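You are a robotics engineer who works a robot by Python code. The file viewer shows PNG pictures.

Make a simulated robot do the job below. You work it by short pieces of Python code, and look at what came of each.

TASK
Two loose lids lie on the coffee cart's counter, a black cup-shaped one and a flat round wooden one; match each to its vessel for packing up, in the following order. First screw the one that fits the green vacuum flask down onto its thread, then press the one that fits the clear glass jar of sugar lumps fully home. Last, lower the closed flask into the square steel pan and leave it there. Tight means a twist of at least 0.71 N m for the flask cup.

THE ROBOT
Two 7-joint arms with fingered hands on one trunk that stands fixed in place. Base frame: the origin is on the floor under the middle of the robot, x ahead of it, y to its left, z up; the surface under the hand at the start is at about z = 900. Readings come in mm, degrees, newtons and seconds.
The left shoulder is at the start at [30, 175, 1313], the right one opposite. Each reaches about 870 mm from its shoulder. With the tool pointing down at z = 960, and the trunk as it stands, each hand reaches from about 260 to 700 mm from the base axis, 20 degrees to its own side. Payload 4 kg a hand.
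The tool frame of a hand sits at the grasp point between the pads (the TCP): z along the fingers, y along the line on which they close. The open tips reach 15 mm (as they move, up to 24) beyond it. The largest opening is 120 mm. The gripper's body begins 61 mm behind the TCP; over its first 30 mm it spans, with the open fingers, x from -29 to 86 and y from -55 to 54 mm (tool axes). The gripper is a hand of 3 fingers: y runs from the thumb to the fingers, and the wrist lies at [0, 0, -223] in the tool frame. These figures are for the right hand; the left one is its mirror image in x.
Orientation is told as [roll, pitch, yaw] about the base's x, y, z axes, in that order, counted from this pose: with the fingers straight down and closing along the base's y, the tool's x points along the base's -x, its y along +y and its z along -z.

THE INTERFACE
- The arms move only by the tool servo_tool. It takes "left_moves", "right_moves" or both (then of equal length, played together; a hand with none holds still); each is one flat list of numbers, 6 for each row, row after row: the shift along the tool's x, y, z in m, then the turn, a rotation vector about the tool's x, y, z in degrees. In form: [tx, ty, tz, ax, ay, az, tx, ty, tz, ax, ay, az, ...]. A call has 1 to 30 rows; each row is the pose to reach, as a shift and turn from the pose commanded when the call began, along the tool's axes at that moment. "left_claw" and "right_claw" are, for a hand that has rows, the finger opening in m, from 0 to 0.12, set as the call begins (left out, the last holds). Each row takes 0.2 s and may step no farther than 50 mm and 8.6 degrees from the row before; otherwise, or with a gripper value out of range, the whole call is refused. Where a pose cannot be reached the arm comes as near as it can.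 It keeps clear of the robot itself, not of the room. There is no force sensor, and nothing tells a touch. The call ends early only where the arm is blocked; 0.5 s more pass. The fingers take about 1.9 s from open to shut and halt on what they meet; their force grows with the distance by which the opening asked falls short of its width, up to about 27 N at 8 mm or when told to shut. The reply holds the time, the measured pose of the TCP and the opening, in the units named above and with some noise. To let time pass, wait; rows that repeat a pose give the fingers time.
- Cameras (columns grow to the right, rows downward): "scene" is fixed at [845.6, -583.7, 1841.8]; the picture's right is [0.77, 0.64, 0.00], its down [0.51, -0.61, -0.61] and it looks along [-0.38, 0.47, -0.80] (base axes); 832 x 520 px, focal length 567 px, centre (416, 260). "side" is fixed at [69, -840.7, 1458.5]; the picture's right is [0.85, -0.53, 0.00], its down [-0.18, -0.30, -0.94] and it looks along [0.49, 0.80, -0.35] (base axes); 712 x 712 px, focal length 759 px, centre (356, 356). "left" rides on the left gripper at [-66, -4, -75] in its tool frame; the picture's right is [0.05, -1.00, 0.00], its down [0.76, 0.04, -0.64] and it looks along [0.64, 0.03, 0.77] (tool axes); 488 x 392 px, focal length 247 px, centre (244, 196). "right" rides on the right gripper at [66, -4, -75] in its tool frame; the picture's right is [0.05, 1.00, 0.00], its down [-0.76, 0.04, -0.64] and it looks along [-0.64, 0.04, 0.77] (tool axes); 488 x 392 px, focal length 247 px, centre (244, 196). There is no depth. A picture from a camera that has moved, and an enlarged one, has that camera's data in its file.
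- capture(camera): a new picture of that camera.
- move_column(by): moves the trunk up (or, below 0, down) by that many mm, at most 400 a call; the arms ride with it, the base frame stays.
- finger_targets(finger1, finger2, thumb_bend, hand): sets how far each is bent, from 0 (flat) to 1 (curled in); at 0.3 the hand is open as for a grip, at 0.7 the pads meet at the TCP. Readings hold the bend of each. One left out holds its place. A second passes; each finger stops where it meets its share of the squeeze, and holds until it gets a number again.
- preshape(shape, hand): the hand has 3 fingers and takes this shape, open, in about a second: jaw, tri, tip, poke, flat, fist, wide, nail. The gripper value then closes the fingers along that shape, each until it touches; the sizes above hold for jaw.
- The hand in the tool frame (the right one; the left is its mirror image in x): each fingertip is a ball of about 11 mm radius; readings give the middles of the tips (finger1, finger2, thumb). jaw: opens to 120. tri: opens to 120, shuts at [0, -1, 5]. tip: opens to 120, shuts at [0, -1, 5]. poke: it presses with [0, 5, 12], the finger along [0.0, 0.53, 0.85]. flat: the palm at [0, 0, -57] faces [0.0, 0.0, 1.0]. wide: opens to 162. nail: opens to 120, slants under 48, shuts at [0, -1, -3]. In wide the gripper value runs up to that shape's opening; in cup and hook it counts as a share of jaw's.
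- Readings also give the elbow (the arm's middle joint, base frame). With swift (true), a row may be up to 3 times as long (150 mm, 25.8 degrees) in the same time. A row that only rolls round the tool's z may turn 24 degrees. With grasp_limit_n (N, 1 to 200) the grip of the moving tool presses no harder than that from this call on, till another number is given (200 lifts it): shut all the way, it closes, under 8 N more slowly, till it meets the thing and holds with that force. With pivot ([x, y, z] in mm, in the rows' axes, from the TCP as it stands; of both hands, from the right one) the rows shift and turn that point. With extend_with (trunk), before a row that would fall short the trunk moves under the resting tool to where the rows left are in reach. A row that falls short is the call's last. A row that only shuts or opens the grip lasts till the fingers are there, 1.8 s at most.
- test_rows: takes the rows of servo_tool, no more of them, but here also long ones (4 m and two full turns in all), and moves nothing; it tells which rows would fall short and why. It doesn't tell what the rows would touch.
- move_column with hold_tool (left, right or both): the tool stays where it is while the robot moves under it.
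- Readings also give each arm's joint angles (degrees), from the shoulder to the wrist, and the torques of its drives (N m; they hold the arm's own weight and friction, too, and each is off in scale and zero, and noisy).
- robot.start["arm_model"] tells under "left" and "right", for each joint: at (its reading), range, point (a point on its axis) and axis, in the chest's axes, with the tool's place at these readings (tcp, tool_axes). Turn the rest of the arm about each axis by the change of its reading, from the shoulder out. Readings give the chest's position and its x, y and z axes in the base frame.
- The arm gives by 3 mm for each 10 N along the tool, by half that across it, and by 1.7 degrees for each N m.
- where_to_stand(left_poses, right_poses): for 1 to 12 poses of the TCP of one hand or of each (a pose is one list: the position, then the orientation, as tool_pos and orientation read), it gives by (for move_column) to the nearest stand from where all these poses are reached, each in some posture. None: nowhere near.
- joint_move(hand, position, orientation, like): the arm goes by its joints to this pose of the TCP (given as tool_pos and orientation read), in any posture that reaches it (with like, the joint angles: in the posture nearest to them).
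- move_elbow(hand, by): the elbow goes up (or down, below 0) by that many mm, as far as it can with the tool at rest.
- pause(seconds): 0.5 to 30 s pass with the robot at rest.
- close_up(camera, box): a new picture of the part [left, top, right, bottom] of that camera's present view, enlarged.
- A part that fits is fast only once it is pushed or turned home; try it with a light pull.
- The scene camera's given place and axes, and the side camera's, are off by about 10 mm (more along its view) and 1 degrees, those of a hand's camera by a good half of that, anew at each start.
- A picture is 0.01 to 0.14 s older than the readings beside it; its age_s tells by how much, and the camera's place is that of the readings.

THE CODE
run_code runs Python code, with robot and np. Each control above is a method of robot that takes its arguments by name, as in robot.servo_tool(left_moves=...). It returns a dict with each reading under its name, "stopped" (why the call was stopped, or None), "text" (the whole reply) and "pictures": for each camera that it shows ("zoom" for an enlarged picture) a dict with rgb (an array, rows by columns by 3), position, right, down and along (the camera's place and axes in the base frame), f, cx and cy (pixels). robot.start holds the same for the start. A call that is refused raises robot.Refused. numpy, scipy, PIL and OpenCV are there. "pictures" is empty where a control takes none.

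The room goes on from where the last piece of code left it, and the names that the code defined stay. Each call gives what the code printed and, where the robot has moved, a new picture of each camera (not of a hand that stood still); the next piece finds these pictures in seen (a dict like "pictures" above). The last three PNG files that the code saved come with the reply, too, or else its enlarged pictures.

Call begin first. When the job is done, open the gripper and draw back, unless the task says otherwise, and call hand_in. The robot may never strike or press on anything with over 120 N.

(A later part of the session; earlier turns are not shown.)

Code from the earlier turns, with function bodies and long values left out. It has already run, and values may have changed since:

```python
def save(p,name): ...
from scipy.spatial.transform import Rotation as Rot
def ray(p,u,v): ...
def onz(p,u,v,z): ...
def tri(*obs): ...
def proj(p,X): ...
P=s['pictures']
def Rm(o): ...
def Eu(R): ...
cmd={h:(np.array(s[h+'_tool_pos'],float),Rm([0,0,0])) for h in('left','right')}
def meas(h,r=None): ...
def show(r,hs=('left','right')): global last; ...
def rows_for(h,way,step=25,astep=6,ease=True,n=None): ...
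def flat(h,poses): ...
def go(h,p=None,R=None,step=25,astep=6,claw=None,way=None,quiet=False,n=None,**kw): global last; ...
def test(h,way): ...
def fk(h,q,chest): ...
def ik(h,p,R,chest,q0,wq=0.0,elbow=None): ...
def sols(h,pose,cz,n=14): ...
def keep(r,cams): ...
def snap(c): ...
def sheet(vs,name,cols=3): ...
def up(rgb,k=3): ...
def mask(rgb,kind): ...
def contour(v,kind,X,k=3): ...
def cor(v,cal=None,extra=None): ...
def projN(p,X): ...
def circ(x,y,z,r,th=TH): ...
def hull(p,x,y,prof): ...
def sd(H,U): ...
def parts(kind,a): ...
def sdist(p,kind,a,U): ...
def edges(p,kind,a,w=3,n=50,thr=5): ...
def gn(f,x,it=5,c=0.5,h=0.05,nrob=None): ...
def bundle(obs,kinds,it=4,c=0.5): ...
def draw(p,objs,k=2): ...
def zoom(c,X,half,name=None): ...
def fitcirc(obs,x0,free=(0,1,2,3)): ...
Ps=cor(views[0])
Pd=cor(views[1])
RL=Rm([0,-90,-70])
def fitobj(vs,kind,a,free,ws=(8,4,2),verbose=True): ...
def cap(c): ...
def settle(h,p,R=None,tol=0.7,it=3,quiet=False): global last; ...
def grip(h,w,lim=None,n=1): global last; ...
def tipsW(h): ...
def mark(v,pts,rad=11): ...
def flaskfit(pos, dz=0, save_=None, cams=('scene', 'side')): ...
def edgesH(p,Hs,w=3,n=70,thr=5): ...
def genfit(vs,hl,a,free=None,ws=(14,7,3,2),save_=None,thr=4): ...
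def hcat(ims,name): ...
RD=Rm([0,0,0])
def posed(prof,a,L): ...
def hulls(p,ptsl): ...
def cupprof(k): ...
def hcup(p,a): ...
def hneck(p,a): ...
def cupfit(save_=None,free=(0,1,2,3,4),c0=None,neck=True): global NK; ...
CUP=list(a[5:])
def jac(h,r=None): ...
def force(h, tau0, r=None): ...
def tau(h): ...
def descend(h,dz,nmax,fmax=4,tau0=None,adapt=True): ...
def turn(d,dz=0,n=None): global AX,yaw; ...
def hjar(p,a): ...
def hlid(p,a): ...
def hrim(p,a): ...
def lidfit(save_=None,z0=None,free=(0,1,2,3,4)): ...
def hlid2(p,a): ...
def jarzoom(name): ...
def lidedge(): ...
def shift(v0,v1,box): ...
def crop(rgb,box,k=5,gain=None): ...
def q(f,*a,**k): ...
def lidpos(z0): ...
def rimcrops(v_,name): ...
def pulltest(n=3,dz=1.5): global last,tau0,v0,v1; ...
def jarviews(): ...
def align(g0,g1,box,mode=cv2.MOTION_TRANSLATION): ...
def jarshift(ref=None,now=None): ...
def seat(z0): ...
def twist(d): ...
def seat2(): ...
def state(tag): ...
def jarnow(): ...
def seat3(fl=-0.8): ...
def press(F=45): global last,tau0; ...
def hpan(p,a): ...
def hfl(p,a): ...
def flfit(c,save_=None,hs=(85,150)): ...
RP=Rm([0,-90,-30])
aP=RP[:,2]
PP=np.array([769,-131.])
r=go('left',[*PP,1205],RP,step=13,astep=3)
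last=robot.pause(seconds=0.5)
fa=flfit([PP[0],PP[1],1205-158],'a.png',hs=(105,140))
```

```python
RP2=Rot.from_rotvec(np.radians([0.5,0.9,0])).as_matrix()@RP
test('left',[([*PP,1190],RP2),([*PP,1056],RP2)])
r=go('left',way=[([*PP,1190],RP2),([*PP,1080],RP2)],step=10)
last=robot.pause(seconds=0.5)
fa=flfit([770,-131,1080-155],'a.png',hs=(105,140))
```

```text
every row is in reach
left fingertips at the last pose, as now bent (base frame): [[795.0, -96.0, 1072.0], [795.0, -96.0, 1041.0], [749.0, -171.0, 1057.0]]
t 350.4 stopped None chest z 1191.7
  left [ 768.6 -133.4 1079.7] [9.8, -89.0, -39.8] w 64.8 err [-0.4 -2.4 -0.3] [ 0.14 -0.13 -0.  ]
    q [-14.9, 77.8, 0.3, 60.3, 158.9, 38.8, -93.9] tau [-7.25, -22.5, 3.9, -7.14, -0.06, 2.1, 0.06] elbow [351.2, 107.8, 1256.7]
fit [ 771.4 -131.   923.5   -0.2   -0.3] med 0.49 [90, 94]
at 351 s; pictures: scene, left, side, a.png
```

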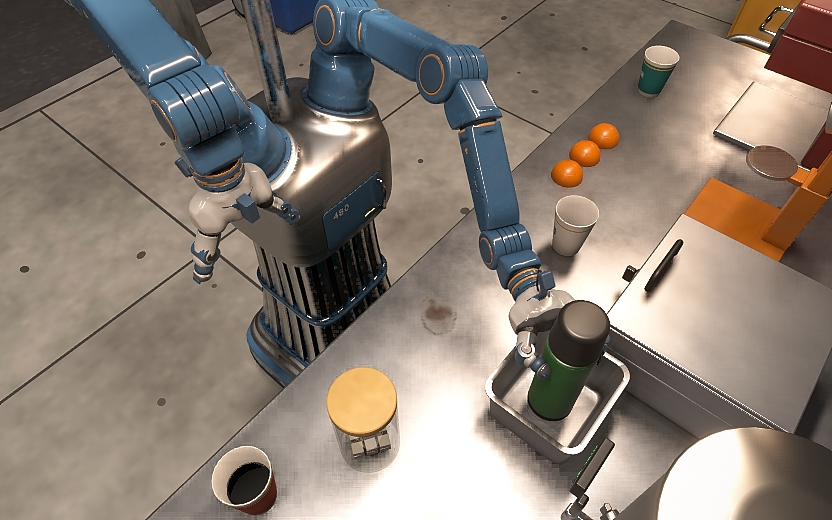

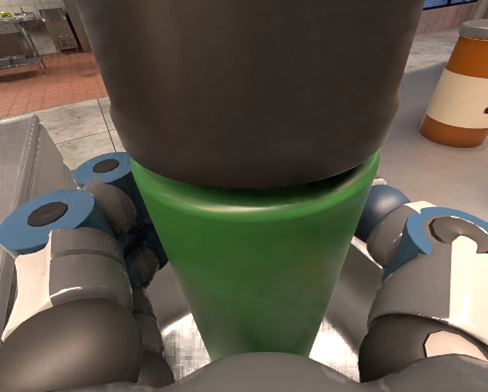

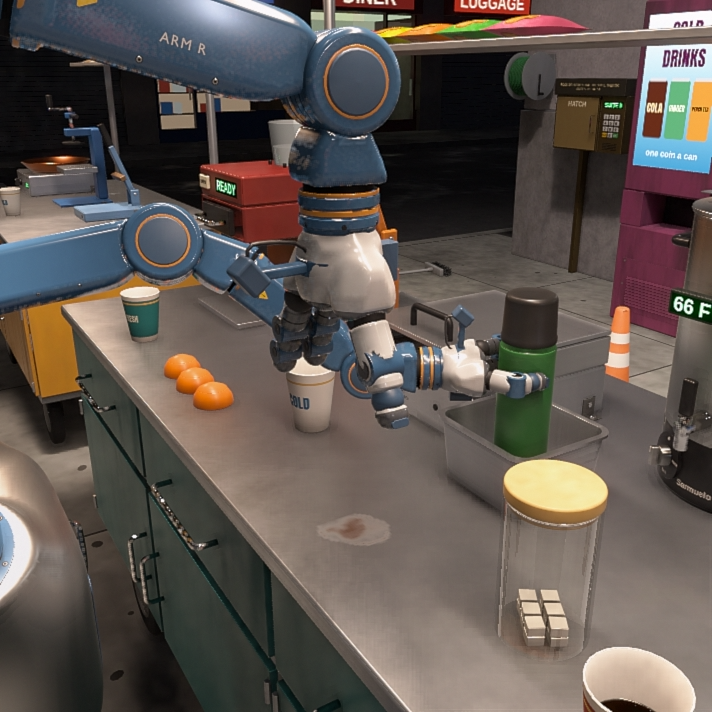

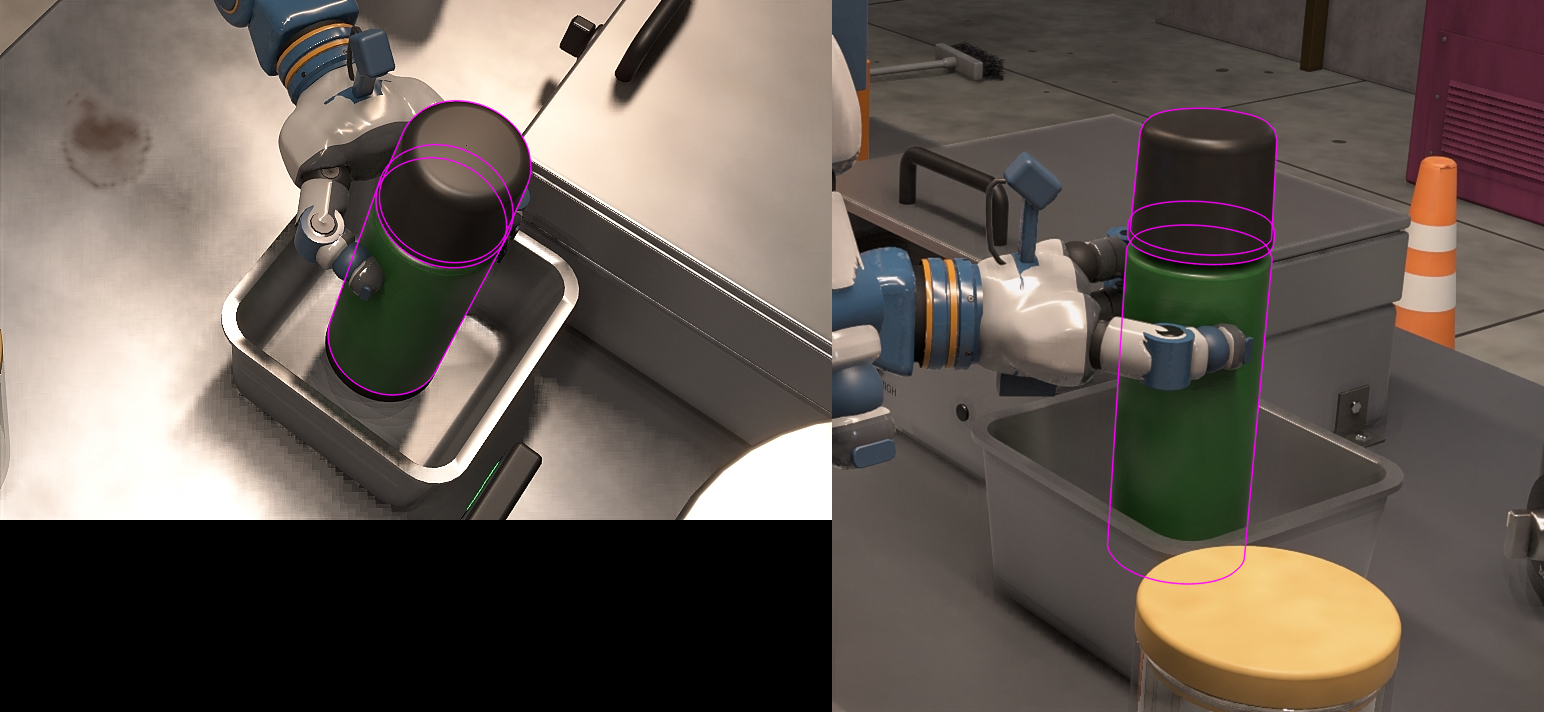

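```python
r=go('left',cmd['left'][0]-[0,0,10],step=4,quiet=True); tl0=tau('left'); print(tl0)
for i in range(14):
    r=go('left',cmd['left'][0]-[0,0,1.6],quiet=True)
    print(round(cmd['left'][0][2],1),meas('left')[0],tau('left'),force('left',tl0).round(1))
    if tau('left')[5]<1.35 or r['stopped']: break
fa=flfit([771,-131,903],'a.png',hs=(105,140))
```

```text
[ -7.49 -22.08   3.91  -7.75  -0.04   2.18   0.08]
1068.4 [ 768.6 -132.6 1068.9] [ -7.53 -22.69   3.76  -7.44  -0.02   2.13   0.06] [-1.8  0.9  0.5]
1066.8 [ 769.1 -130.8 1068.3] [ -7.37 -22.13   3.71  -7.83  -0.08   2.09   0.09] [ 0.8 -0.2 -0.3]
1065.2 [ 767.  -131.9 1065.3] [ -7.24 -22.54   4.    -7.32   0.     2.12   0.07] [-2.2  1.3  0.4]
1063.6 [ 766.8 -129.6 1065.3] [ -7.18 -21.6    3.64  -7.16  -0.06   2.17   0.09] [-2.9  1.5 -0.1]
1062.0 [ 767.2 -130.9 1063.9] [ -7.37 -22.35   3.78  -7.47   0.01   2.19   0.02] [-1.7  1.   0.3]
1060.4 [ 768.  -131.9 1062.1] [ -7.21 -21.61   3.7   -7.37  -0.12   2.19   0.11] [-2.2  1.1 -0.1]
1058.8 [ 768.7 -129.7 1060.3] [ -7.04 -21.28   3.71  -6.91  -0.07   1.95   0.08] [-2.3  1.1 -0.8]
1057.2 [ 767.3 -131.  1060.7] [ -6.26 -19.05   3.23  -5.81  -0.11   1.34   0.01] [-1.9  1.  -3.7]
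fit [ 770.3 -129.5  904.6   -0.3   -0.7] med 0.44 [88, 87]
at 356 s; pictures: scene, left, side, a.png
```

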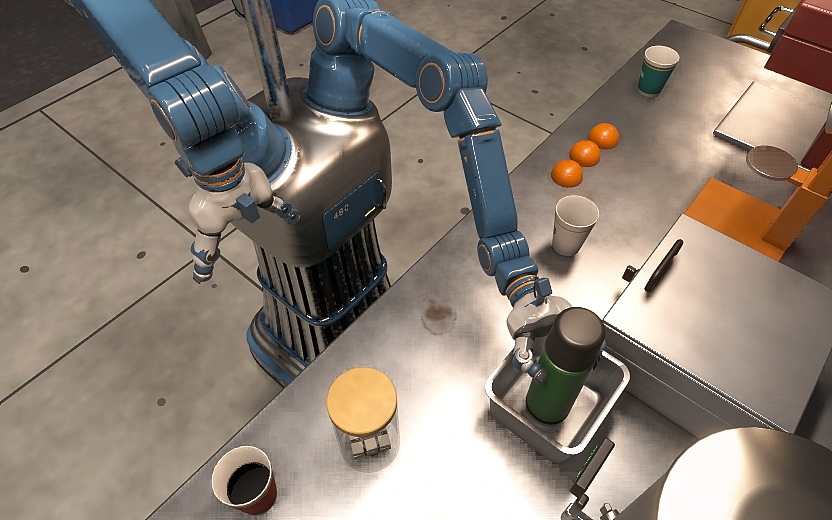

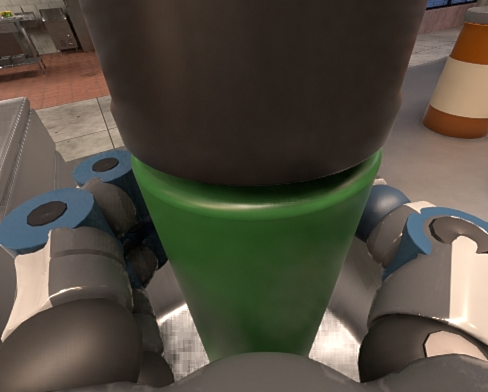

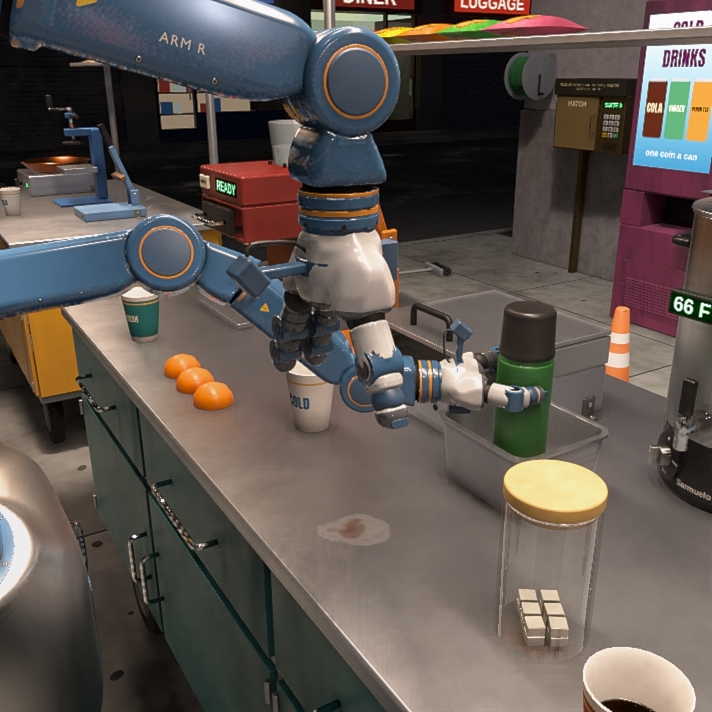

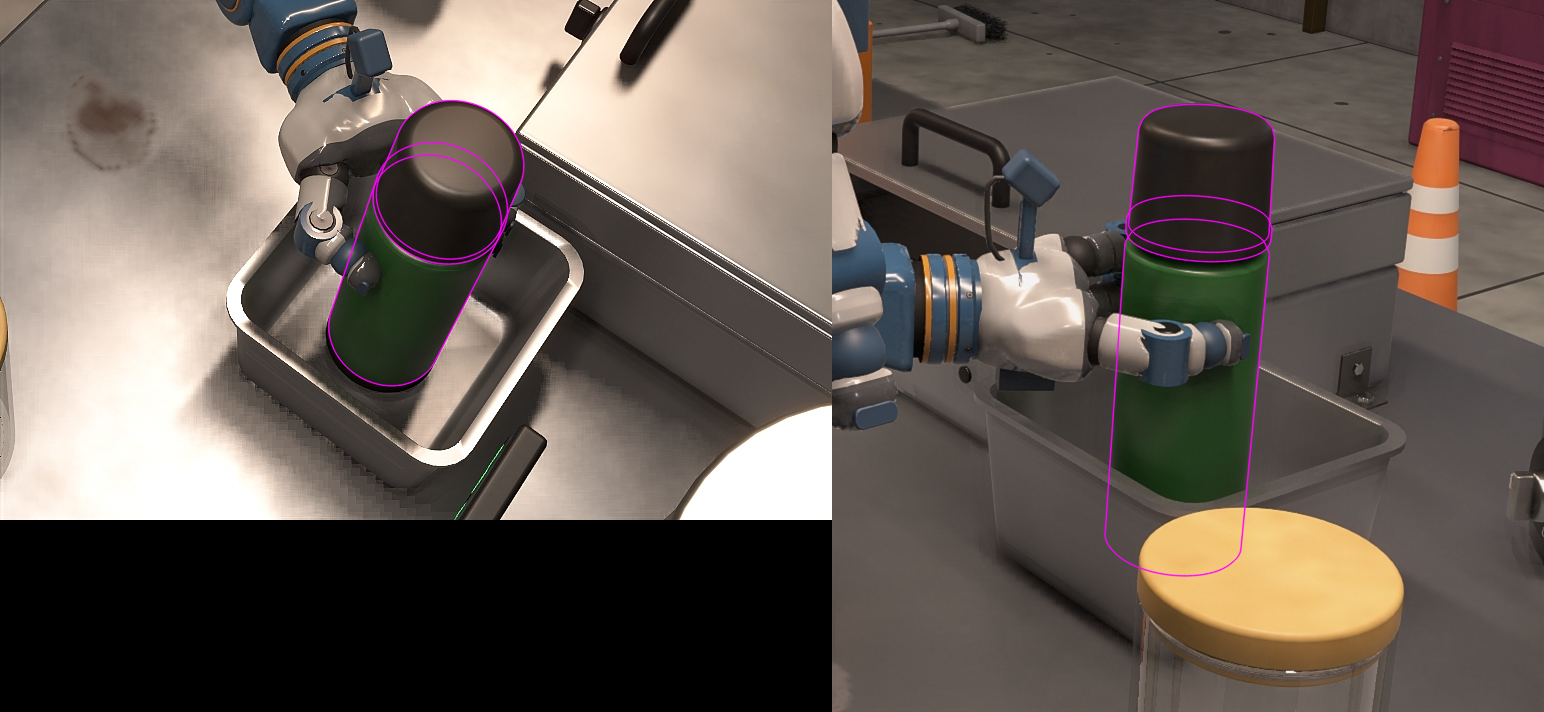

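```python
r=go('left',cmd['left'][0]+[0,0,0.8],quiet=True)
grip('left',76,n=2); grip('left',104); last=robot.pause(seconds=0.5)
fa=flfit([770.3,-129.5,904.6],None,hs=(105,140))
r=go('left',cmd['left'][0]+[0,0,38],step=8,quiet=True)
r=go('left',cmd['left'][0]-np.r_[aP[:2]*120,-10],step=12)
fa=flfit(fa[:3],'a.png',hs=(105,140))
```

```text
grip left w 75.6 bend [0.44, 0.44, 0.45] tips [[-15.9, 48.5, 5.3], [14.4, 48.6, 5.5], [-0.4, -50.3, 3.1]] None
grip left w 103.3 bend [0.36, 0.36, 0.36] tips [[-14.9, 62.0, 5.2], [14.9, 61.9, 5.0], [0.0, -62.8, 3.2]] None
fit [ 770.8 -129.9  904.2   -0.    -0. ] med 0.48 [93, 87]
t 363.1 stopped None chest z 1192.2
  left [ 663.5  -70.1 1107.6] [9.8, -89.0, -39.8] w 103.6 err [-1.6  0.9  1.6] [ 0.14 -0.13 -0.  ]
    q [-12.9, 58.0, -0.5, 99.5, 161.7, 57.8, -100.3] tau [-5.48, -15.96, 3.82, -4.43, -0.22, 1.14, 0.07] elbow [323.8, 161.9, 1356.9]
fit [ 770.7 -130.   904.3    0.     0. ] med 0.5 [93, 89]
at 363 s; pictures: scene, left, side, a.png
```

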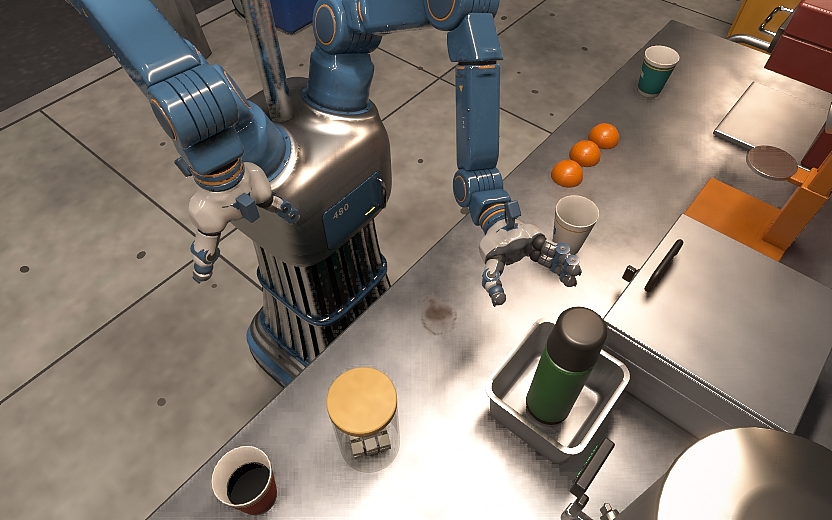

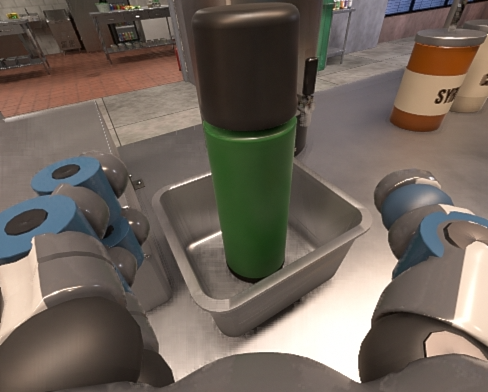

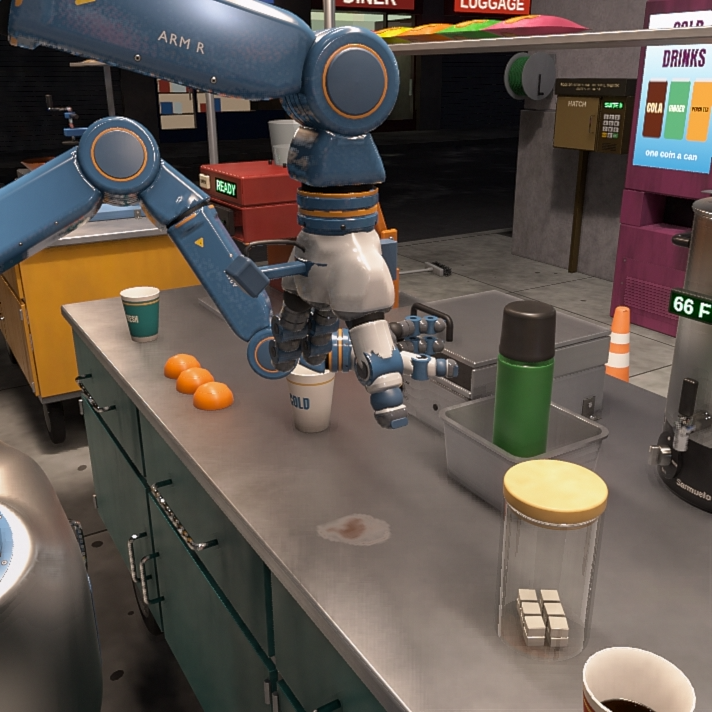

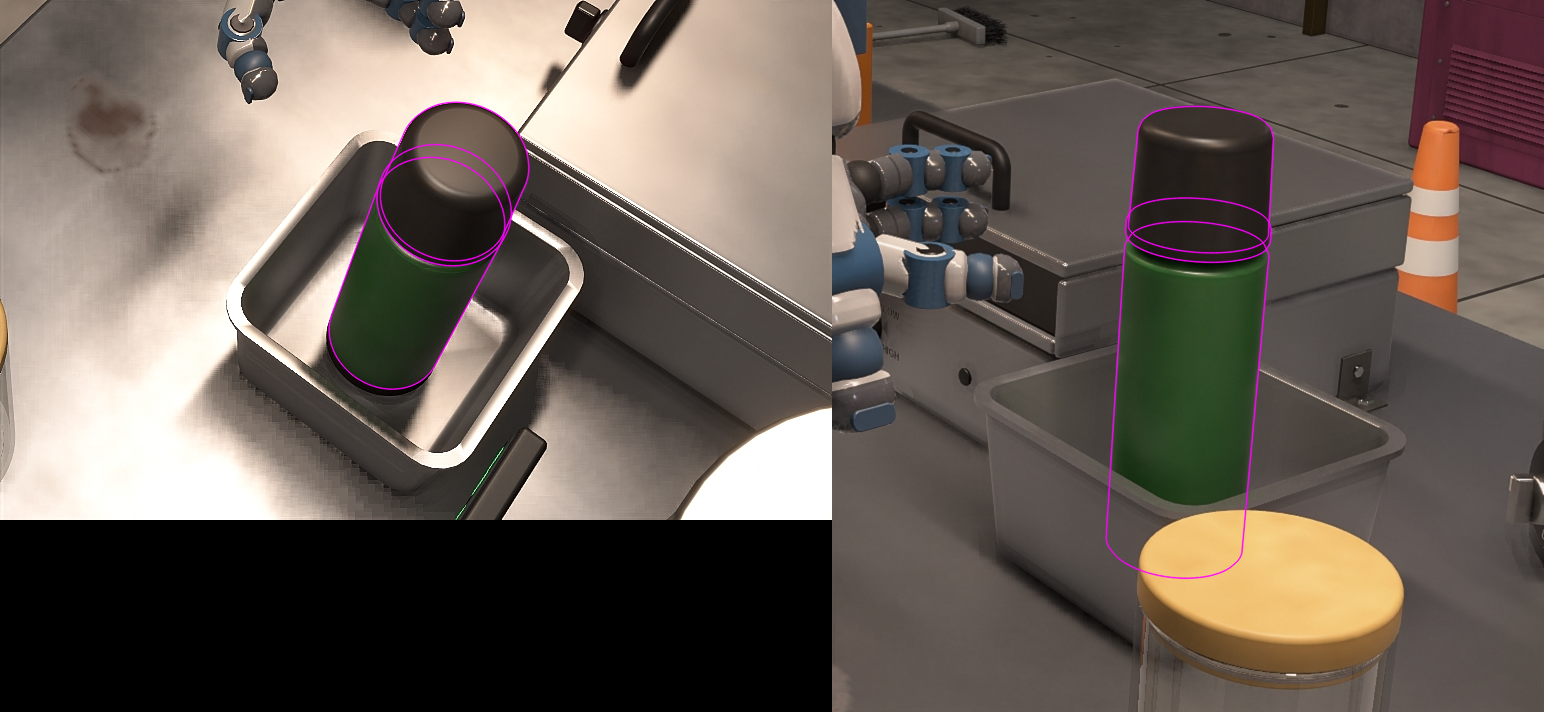

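```python
r=go('left',[540,40,1200],Rm([0,-80,-42]),step=18,astep=4,claw=120)
last=robot.pause(seconds=3); show(last)
fa=flfit(fa[:3],None,hs=(105,140))
a_,v_=jarzoom('x.png'); print('lid',a_[:3],'jar shift',jarnow())
hcat([P['scene']['rgb'],cap('scene')['rgb']],'a.png')
```

```text
t 365.8 stopped None chest z 1192.2
  left [ 537.8   41.6 1200.2] [-0.5, -79.9, -41.5] w 119.7 err [-2.2  1.6  0.2] [0.   0.13 0.01]
    q [-2.7, 22.1, -2.4, 127.5, 128.4, 45.3, -79.9] tau [-4.04, -10.94, 3.32, -4.23, 0.14, 1.17, 0.08] elbow [188.9, 270.7, 1473.7]
t 368.8 stopped None chest z 1192.2
  left [ 538.4   39.9 1200.2] [-0.5, -79.9, -41.5] w 119.6 err [-1.6 -0.1  0.2] [0.   0.13 0.01]
    q [-2.8, 22.1, -2.3, 127.6, 128.6, 45.3, -80.0] tau [-3.66, -10.55, 3.5, -4.42, 0.25, 1.22, 0.08] elbow [187.1, 271.5, 1471.9]
  right [ 348.9 -350.2 1230.9] [0.0, 0.0, 0.1] w 119.3 err [-1.1 -0.2  0.9] [0.  0.  0.1]
    q [21.6, -3.0, 8.2, 105.2, -19.9, 73.9, -98.7] tau [-1.99, -8.28, 1.94, -6.74, -0.11, -0.08, 0.1] elbow [48.5, -292.3, 1506.8]
fit [ 770.7 -130.   904.3    0.     0. ] med 0.5 [93, 88]
fit [ 577.7 -376.8 1077.5   -0.6   -0.6] med 0.58 [39, 63]
lid [ 577.65406305 -376.77494093 1077.54412312] jar shift (array([ 1.55,  0.11, -0.26]), -0.5)
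at 369 s; pictures: scene, left, side, x.png, a.png
```

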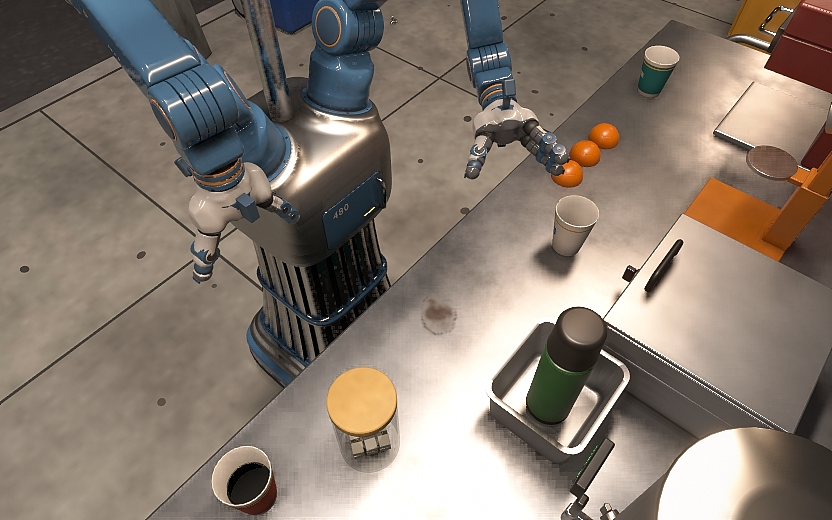

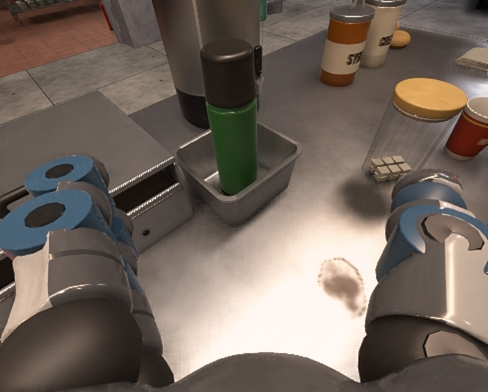

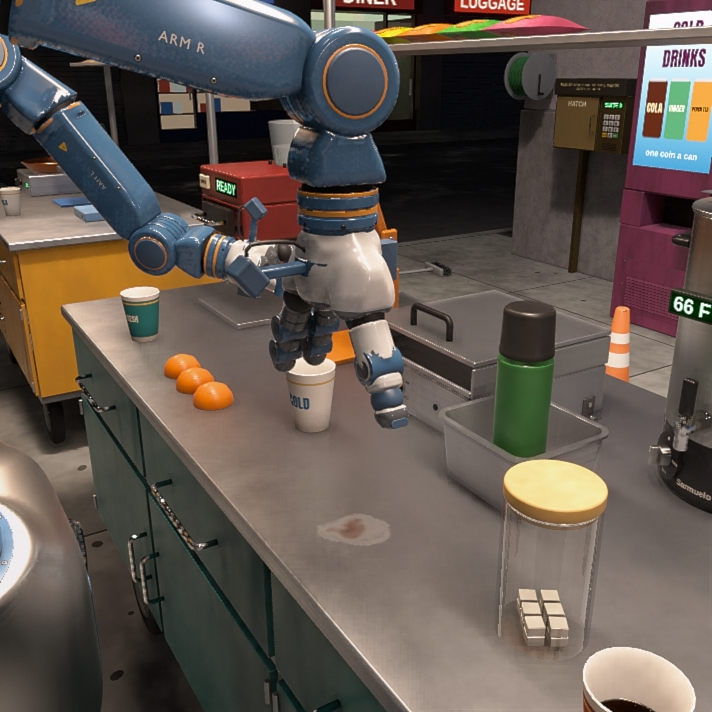

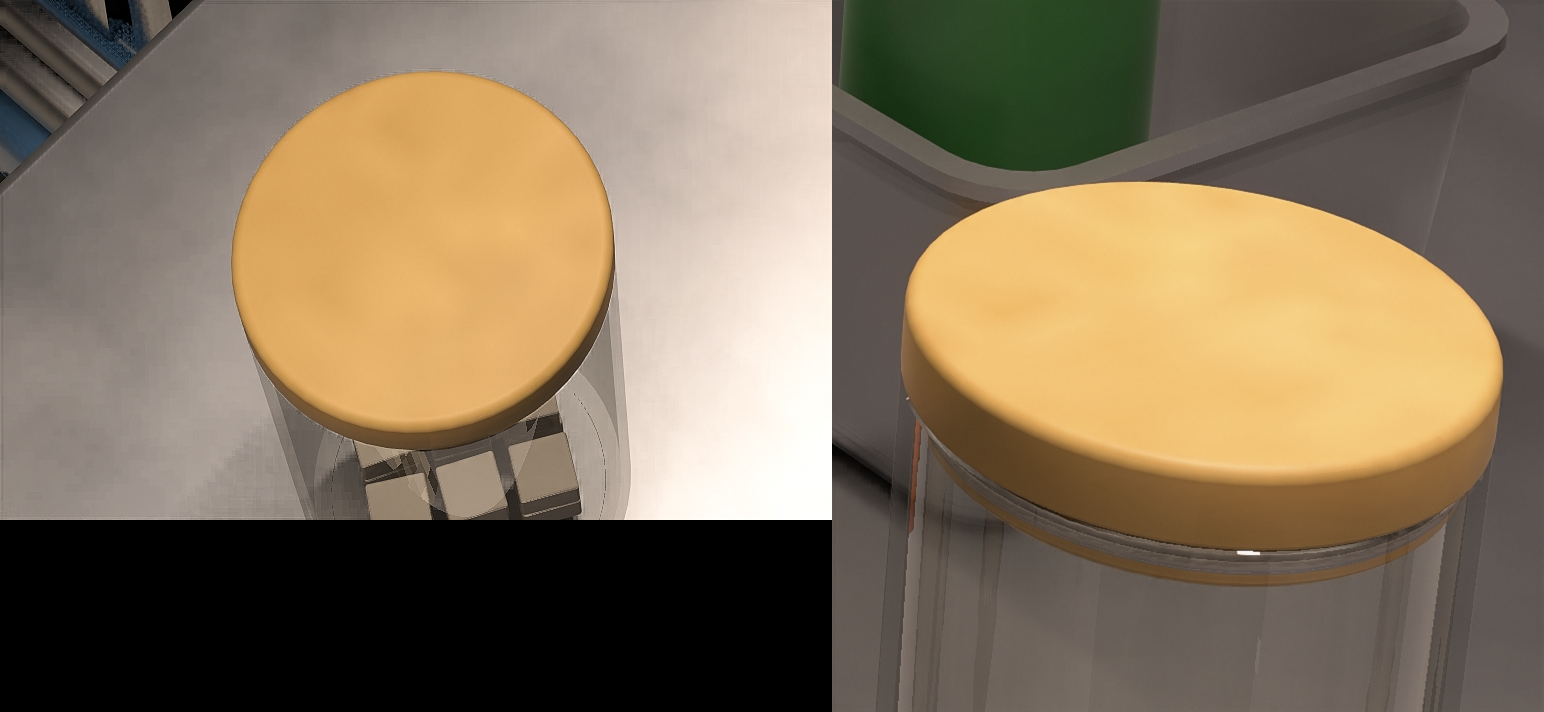

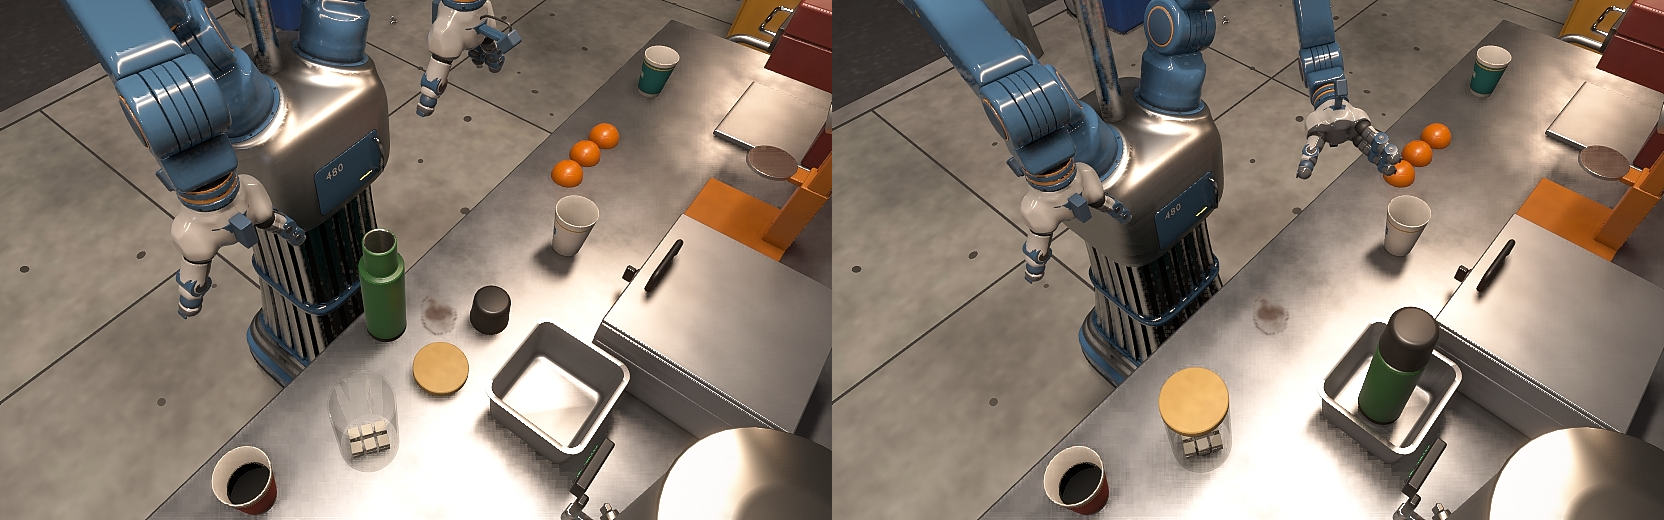

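Request:
hand_in()

```text
Handed in.
```

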